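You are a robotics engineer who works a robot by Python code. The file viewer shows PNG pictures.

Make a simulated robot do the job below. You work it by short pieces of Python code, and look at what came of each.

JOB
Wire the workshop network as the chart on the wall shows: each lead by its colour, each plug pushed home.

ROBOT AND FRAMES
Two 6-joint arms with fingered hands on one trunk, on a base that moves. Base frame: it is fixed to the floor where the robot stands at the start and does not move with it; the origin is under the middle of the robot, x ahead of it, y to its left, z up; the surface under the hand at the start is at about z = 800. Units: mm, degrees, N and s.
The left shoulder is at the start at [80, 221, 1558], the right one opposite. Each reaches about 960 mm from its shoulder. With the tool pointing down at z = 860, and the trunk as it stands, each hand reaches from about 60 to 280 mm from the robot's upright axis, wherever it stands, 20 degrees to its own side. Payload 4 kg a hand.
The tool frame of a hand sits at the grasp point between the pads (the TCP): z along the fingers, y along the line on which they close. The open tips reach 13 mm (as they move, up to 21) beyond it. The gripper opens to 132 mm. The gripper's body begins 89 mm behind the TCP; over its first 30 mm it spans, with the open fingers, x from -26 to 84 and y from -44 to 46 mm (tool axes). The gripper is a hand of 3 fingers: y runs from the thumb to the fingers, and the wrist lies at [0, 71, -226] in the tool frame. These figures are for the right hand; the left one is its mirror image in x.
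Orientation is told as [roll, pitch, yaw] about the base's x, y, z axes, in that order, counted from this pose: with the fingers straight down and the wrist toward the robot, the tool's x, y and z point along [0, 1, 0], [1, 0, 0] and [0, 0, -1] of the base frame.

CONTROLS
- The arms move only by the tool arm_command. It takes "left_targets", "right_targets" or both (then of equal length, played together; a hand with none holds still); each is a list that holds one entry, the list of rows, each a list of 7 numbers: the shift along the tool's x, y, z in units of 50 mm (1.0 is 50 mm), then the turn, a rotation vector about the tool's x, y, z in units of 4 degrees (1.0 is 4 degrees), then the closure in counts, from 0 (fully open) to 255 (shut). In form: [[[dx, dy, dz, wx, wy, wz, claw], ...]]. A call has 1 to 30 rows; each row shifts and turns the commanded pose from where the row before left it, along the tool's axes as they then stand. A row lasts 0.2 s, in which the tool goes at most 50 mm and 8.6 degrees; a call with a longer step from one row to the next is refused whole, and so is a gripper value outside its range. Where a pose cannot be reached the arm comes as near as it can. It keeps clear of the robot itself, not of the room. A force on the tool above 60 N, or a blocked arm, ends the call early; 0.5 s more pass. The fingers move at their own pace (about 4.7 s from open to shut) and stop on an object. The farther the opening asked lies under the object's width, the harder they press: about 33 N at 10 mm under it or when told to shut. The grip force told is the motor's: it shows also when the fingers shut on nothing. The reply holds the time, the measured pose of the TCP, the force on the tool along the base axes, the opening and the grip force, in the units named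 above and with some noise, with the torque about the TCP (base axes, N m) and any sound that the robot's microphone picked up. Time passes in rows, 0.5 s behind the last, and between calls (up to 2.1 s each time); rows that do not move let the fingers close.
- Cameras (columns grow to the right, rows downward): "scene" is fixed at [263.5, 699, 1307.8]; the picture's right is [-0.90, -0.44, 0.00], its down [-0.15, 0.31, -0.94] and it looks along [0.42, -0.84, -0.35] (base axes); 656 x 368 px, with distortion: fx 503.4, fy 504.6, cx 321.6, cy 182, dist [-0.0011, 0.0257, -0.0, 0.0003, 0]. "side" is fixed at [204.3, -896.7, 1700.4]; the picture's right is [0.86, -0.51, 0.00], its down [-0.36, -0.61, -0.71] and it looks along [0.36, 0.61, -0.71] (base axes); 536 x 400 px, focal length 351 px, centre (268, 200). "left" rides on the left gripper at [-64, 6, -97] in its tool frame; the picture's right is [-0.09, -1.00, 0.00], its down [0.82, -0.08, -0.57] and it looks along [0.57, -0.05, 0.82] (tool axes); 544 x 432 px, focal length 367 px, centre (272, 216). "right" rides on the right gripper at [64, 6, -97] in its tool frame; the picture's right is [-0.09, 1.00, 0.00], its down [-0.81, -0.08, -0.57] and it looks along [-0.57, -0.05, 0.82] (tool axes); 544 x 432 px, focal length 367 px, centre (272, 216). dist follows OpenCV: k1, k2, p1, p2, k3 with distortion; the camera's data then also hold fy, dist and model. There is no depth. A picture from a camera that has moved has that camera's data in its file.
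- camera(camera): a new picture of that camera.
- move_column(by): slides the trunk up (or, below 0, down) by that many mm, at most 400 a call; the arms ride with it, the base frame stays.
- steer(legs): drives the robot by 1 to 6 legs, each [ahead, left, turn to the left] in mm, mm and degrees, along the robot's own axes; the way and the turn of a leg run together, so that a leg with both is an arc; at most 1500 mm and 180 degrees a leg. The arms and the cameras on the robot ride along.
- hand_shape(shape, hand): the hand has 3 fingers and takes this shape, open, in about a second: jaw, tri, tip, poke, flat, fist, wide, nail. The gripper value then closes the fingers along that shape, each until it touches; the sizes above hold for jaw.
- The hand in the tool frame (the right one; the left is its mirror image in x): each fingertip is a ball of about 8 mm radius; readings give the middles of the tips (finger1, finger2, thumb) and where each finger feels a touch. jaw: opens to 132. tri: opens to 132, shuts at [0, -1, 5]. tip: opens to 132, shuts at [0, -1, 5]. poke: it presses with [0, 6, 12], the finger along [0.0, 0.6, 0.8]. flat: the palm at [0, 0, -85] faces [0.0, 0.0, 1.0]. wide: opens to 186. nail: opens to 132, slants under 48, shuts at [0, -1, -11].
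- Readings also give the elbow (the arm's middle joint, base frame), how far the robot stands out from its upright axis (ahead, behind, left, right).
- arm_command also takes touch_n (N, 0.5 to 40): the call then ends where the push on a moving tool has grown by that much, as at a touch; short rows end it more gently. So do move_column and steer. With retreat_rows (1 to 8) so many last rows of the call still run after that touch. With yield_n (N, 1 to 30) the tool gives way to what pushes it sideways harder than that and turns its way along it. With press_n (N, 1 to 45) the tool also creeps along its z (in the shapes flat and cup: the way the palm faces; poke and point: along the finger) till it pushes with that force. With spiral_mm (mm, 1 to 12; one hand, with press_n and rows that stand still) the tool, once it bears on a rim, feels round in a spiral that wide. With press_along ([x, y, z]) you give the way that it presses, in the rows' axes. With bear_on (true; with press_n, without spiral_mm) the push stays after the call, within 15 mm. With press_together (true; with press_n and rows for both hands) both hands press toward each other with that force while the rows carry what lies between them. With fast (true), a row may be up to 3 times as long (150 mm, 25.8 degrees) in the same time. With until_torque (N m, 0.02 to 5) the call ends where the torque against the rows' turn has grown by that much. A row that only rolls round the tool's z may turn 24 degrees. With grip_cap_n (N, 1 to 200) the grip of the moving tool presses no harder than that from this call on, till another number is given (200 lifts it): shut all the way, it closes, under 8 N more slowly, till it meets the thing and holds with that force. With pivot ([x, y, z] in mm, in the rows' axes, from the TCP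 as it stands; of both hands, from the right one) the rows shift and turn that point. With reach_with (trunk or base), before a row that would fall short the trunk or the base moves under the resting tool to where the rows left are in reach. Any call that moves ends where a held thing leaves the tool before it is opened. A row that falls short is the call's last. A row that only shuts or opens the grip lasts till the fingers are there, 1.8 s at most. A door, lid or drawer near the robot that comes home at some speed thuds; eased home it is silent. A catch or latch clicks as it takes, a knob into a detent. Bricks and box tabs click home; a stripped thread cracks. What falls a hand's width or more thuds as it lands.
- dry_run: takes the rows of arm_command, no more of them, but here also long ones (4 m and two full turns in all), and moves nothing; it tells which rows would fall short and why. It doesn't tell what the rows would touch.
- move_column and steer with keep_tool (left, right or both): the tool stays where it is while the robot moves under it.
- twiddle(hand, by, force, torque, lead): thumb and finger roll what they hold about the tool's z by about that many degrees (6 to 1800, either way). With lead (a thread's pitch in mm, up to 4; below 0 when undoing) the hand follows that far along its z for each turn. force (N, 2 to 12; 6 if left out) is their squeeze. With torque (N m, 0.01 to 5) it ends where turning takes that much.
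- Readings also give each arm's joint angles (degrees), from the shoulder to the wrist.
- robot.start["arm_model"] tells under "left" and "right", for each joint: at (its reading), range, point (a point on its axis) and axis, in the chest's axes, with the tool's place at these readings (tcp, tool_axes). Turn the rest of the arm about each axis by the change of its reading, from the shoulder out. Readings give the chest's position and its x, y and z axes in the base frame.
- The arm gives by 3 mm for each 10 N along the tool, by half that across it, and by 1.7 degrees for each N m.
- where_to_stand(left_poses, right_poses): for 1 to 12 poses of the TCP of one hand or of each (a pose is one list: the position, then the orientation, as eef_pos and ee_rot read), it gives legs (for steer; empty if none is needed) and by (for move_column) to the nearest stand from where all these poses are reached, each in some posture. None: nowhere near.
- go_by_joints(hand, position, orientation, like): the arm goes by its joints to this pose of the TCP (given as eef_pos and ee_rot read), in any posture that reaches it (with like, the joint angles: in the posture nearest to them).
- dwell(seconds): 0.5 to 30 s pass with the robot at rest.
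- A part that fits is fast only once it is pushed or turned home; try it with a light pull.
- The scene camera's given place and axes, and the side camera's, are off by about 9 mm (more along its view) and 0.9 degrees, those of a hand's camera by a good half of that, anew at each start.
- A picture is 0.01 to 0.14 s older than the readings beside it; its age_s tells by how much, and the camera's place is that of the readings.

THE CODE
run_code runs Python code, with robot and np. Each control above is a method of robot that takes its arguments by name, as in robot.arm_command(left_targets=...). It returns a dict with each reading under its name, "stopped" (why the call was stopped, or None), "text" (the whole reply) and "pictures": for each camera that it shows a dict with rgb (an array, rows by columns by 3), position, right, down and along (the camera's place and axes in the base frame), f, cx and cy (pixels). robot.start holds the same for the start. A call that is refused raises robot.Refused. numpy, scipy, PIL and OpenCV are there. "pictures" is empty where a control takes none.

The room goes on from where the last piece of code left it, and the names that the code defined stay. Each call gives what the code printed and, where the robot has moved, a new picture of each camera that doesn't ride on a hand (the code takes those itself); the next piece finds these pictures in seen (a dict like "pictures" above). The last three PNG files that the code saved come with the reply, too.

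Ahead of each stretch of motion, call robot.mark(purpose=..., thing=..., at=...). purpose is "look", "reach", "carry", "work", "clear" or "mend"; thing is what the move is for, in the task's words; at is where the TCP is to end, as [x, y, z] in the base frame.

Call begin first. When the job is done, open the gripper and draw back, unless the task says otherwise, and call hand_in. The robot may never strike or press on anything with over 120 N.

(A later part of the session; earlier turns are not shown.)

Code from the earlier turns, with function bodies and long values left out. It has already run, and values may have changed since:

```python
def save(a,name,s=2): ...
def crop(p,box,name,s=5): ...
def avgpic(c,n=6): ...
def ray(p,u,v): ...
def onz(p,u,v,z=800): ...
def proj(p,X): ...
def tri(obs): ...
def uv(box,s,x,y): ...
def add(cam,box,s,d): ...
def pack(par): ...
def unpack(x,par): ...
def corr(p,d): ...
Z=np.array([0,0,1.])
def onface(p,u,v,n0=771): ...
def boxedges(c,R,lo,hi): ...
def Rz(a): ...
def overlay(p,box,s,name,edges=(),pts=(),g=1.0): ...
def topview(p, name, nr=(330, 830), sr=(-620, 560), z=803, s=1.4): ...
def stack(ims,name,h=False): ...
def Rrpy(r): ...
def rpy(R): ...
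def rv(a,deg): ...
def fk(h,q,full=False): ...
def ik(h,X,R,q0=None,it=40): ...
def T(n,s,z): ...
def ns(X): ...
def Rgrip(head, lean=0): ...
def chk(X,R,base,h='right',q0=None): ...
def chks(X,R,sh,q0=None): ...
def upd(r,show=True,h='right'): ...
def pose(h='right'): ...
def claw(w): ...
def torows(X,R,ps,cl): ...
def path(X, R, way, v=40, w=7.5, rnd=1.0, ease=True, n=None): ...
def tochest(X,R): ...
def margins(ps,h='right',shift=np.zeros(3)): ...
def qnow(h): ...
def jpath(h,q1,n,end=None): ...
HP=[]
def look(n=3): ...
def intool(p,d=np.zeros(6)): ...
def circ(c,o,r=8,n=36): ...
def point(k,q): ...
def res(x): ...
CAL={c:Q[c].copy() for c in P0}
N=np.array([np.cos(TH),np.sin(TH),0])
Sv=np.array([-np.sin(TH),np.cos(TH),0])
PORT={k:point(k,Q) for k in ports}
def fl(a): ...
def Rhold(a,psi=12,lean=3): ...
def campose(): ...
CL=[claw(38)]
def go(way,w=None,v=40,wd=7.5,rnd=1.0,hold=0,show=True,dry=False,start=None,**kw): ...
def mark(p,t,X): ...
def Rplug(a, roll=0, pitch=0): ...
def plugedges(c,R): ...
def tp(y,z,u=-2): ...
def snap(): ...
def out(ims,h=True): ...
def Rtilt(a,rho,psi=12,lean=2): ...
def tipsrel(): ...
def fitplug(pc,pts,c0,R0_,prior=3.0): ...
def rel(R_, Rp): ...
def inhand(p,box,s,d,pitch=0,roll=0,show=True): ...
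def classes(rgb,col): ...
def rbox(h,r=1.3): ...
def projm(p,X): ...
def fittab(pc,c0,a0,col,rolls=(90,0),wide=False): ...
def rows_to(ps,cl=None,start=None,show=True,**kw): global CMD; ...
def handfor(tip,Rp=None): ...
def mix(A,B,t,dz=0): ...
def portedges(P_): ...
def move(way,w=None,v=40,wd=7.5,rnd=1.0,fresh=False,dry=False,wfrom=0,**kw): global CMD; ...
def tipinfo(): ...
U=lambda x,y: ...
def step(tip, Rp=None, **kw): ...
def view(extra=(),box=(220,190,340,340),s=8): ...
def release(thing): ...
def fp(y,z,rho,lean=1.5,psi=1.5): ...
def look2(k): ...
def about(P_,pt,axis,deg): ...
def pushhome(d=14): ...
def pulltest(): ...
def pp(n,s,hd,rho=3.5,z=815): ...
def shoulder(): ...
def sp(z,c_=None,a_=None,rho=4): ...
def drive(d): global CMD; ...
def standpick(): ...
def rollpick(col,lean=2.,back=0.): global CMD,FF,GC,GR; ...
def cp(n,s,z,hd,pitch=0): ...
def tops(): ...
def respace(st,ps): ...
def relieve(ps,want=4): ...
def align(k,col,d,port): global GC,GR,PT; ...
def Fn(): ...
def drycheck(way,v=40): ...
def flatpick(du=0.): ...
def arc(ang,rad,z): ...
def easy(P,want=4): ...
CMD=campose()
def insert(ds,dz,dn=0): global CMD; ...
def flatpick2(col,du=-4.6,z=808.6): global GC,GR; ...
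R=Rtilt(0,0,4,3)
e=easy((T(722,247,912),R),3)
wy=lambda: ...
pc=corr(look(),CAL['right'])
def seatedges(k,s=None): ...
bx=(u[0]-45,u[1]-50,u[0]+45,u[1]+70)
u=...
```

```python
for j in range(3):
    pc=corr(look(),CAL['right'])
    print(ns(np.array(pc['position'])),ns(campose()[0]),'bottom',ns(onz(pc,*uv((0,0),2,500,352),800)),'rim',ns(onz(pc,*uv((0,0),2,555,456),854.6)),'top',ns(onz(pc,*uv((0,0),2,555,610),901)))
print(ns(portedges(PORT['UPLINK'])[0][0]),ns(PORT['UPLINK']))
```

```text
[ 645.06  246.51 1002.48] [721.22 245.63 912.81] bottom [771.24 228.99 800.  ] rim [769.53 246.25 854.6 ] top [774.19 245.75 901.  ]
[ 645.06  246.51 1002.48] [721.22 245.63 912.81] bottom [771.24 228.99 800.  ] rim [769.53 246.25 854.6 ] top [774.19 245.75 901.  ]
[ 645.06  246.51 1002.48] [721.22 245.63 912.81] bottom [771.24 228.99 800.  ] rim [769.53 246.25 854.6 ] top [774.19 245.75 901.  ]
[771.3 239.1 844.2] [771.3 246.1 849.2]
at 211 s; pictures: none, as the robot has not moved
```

```python
R=Rtilt(0,2.5,7,3);GC=np.array([-6.2,-1,8.]);GR=R.T@Rplug(0)
g=(T(755,246.4,849.1)-R@GC,R)
mark('reach','yellow plug in UPLINK',g[0])
CMD=campose();way=[(g[0]+18*Z-4*N,R),g+(9,)];drycheck(way,25)
move(way,v=25,rnd=.6);tipinfo()
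pc=corr(look(),CAL['right']);X,R=campose()
out(overlay(pc,(180,110,380,320),4,None,plugedges(X+R@GC,R@GR),g=.6))
```

```text
6 every row is in reach
t 213.5 stop None | nsz [749.59 245.55 857.8 ] head 7.1 rpy [-2.9, -2.3, 81.6] F(nsz) [-0.1  -0.03  1.1 ] w 26.8 g 0.0
    right joints allow a turn about the tool's z of: [50.0, -100.0]
    rows 5 minmargin 8 err cam [0.96 0.76 0.29] err read [ 1.27 -0.76  1.04]
tip [782.42 247.15 849.22] roll,pitchdown,yaw [ 0.07  0.29 -0.04]
at 214 s; pictures: scene, side, p85.png
```

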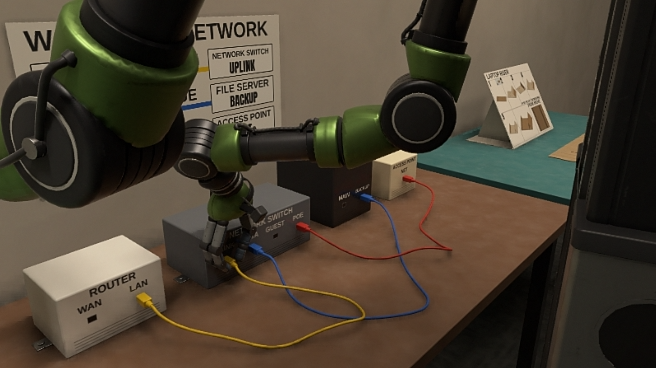

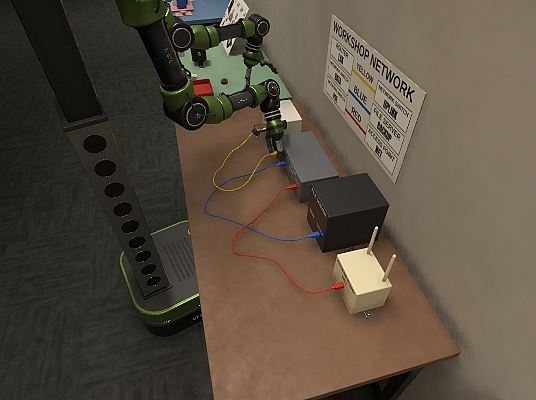

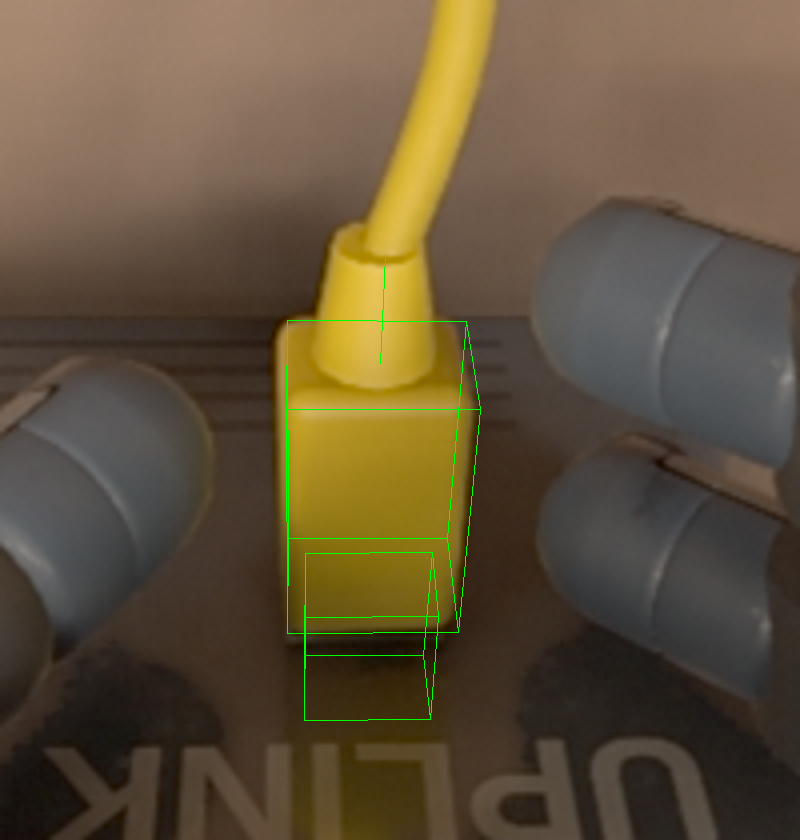

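```python
mark('work','yellow plug, press it fully home in UPLINK',CMD[0]+2*N)
X,R=CMD;CL[0]=claw(2)
rows_to([(X-.4*Sv,R),(X-.4*Sv,R)],grip_cap_n=22)
pc,im1=view(s=5)
X,R=CMD
r=rows_to([(X+k*N,R) for k in (2,4.5,7,9,10.5)]);tipinfo()
pc,im2=view(s=5);out([im1,im2])
```

```text
t 215.1 stop None | nsz [747.85 246.2  857.7 ] head 7.0 rpy [-2.9, -2.3, 81.5] F(nsz) [-0.51 -0.04  0.  ] w 10.7 g 21.8
    right_touch: [[11.9, 5.6, 6.1], [-11.5, 6.6, 3.8], [-1.0, -7.0, 4.4]] | right joints allow a turn about the tool's z of: [50.0, -100.0]
t 216.4 stop None | nsz [750.09 244.86 857.5 ] head 7.1 rpy [-2.4, -2.3, 81.6] F(nsz) [-16.87   0.17   3.5 ] w 11.1 g 22.2
    right_touch: [[9.3, 7.2, 5.0], [-11.4, 6.1, 3.7], [-1.0, -7.2, 4.3]] | right joints allow a turn about the tool's z of: [50.0, -100.0]
tip [783.31 246.22 849.18] roll,pitchdown,yaw [-0.02  0.93  0.09]
at 216 s; pictures: scene, side, p86.png
```

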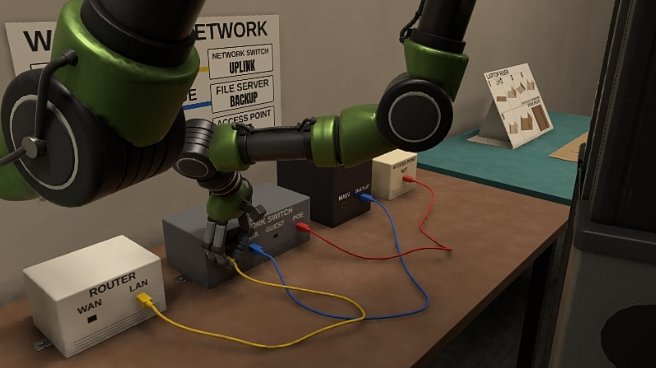

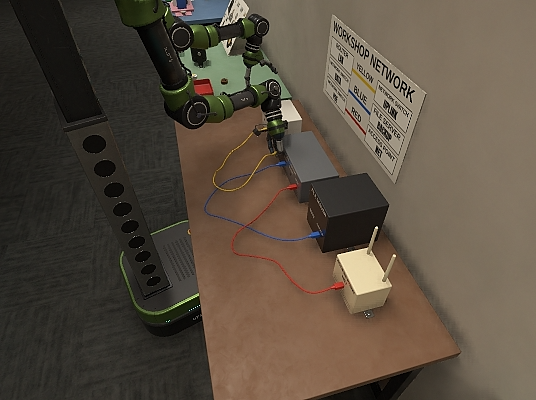

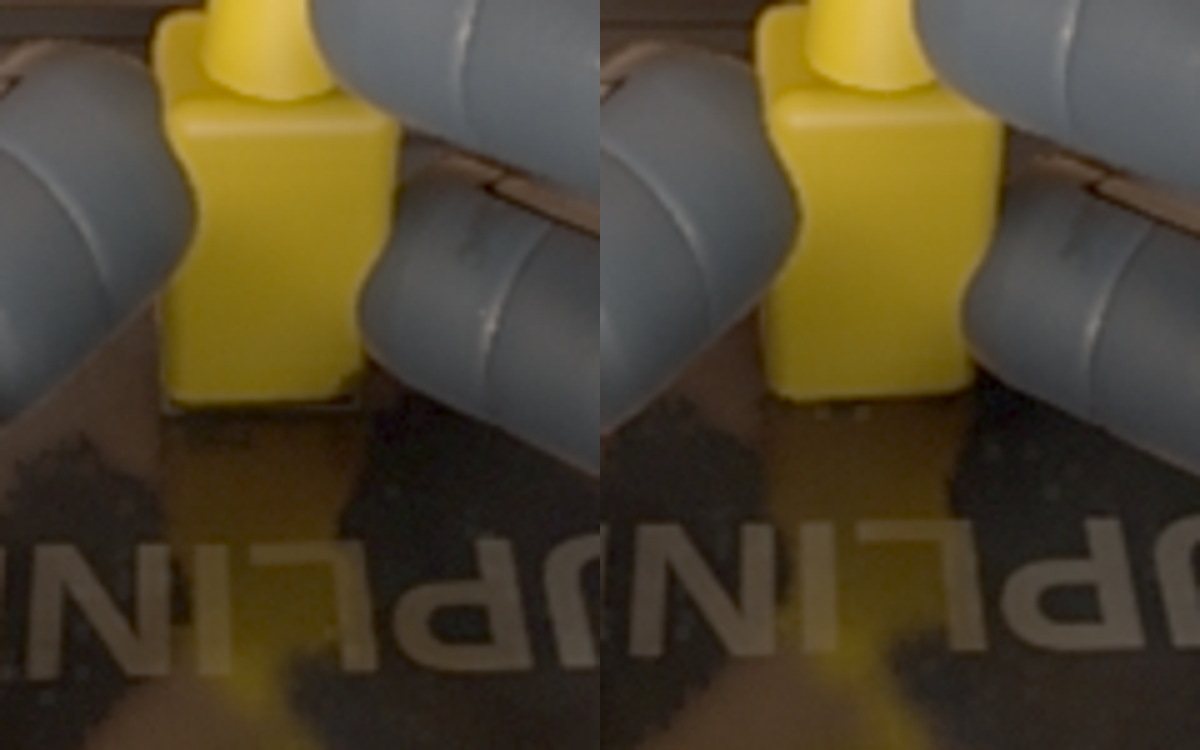

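```python
X,R=CMD;X0=X-7.8*N
e=easy((T(680,250,975),R),4)
mark('clear','yellow plug in UPLINK',e[0])
sv=CMD;CMD=(X0,R);way=[(X0-16*N+32*Z,R,20),e];drycheck(way,25);CMD=sv
c0=CL[0];CL[0]=claw(26)
rows_to([(X-4*N,R),(X0,R),(X0,R),(X0,R)],[c0,c0,CL[0],CL[0]])
pc,im1=view(s=5)
move(way,v=25,w=70,wfrom=2)
pc=corr(look(),CAL['right']);out([im1,overlay(pc,(0,0,544,432),2,None,g=.6)])
ps_=corr(avgpic('side',6),CAL['side']);pk=corr(avgpic('scene',6),CAL['scene'])
out([overlay(pk,(0,120,470,368),4,None,g=.7)]);out([overlay(ps_,(190,90,410,330),5,None,g=.7)])
```

```text
8 every row is in reach
t 217.9 stop None | nsz [750.56 244.67 858.  ] head 7.0 rpy [-3.0, -2.3, 81.5] F(nsz) [-0.73  0.   -0.1 ] w 27.7 g 0.0
    right_mean force: [-0.16, -0.09, 0.1] | right joints allow a turn about the tool's z of: [50.0, -100.0]
t 220.0 stop None | nsz [679.84 248.83 975.8 ] head 10.9 rpy [-8.3, -3.9, 85.9] F(nsz) [-0.48 -1.27  0.2 ] w 69.1 g 0.1
    right joints allow a turn about the tool's z of: [0.0, -100.0]
    rows 8 minmargin 4 err cam [-0.48  0.28  1.6 ] err read [-0.16 -1.17  0.8 ]
at 220 s; pictures: scene, side, p87.png, p88.png, p89.png
```

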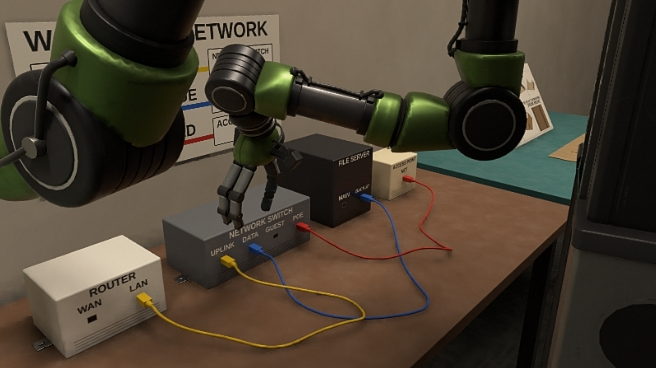

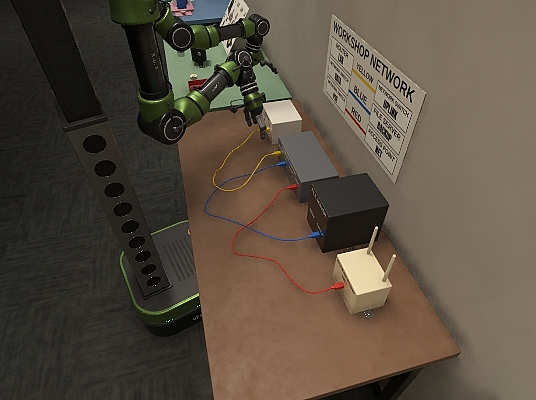

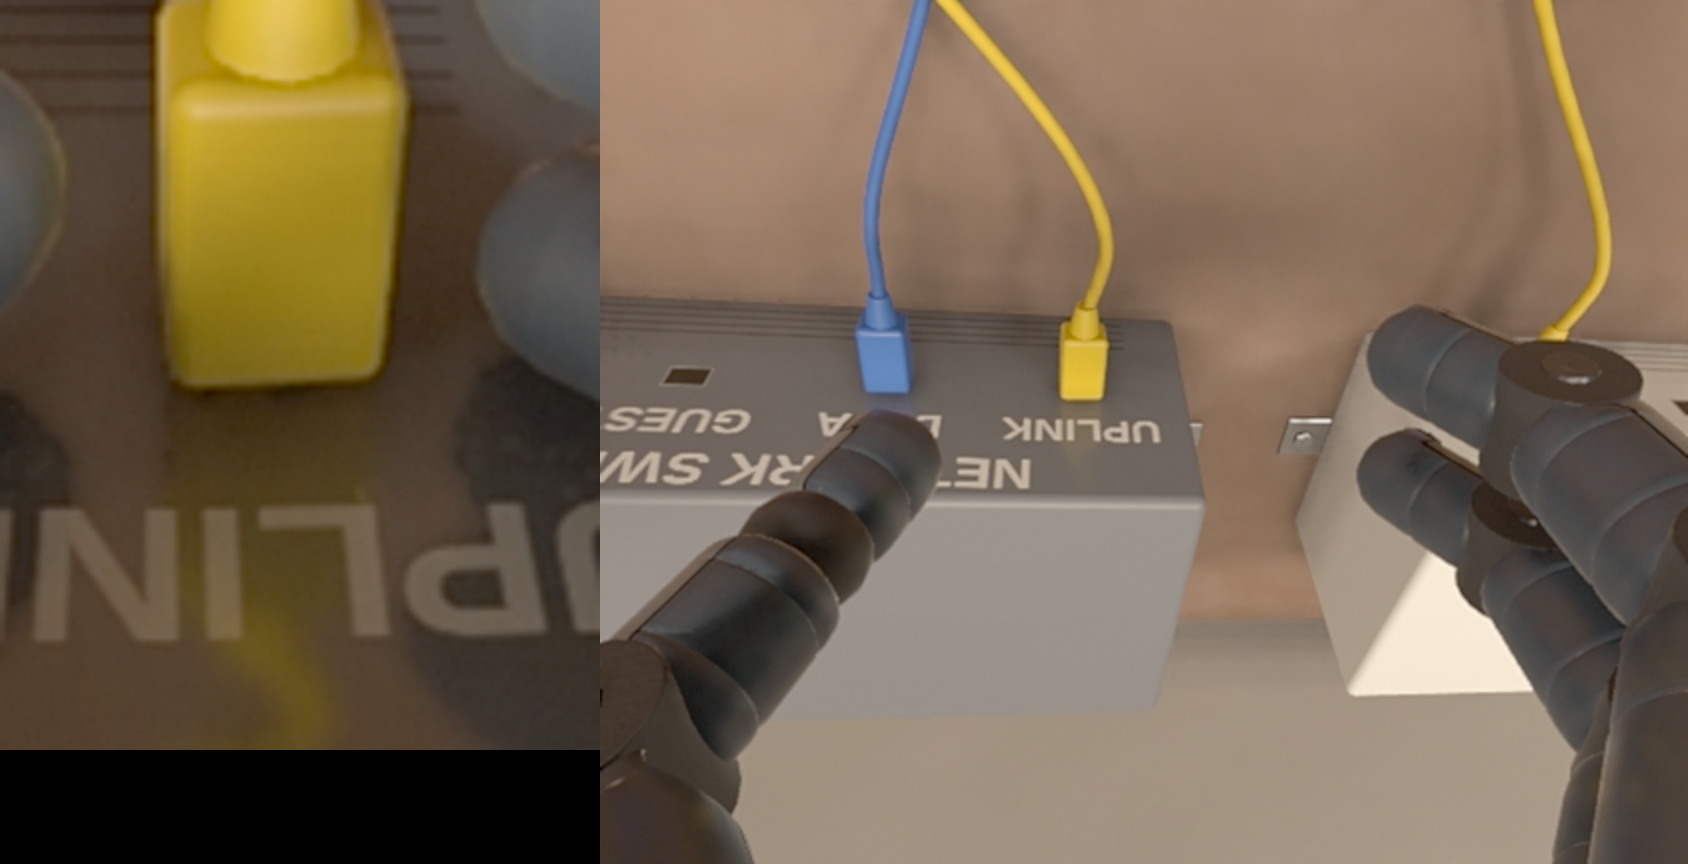

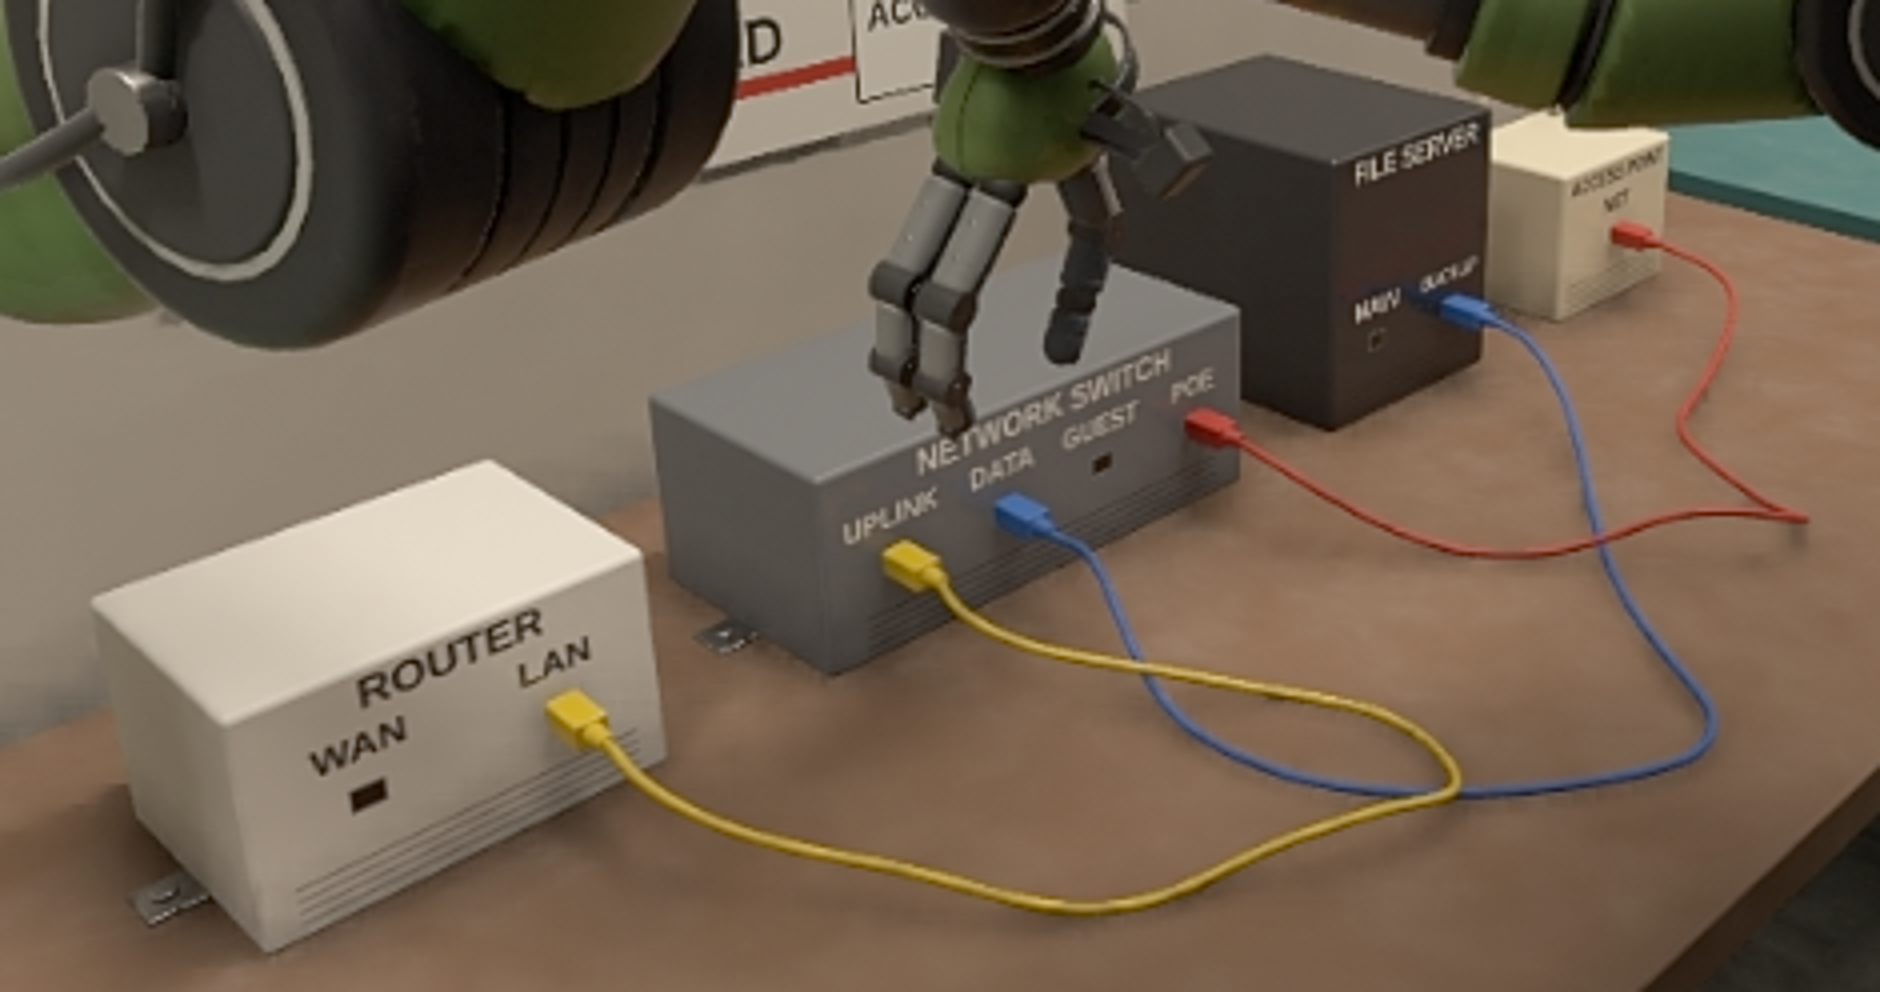

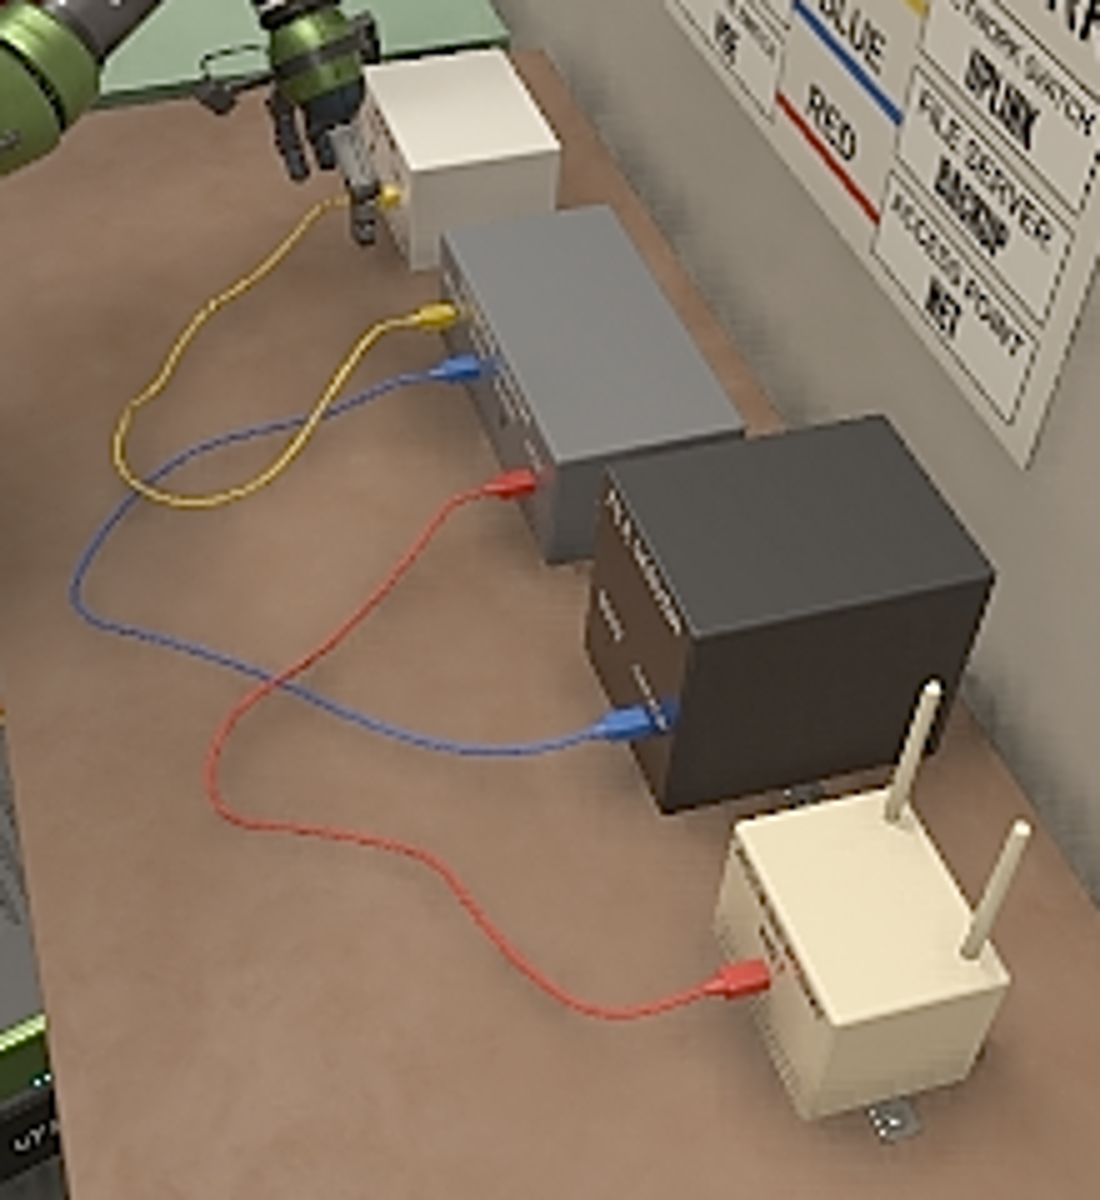

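Request:
hand_in()

```text
Handed in.
```

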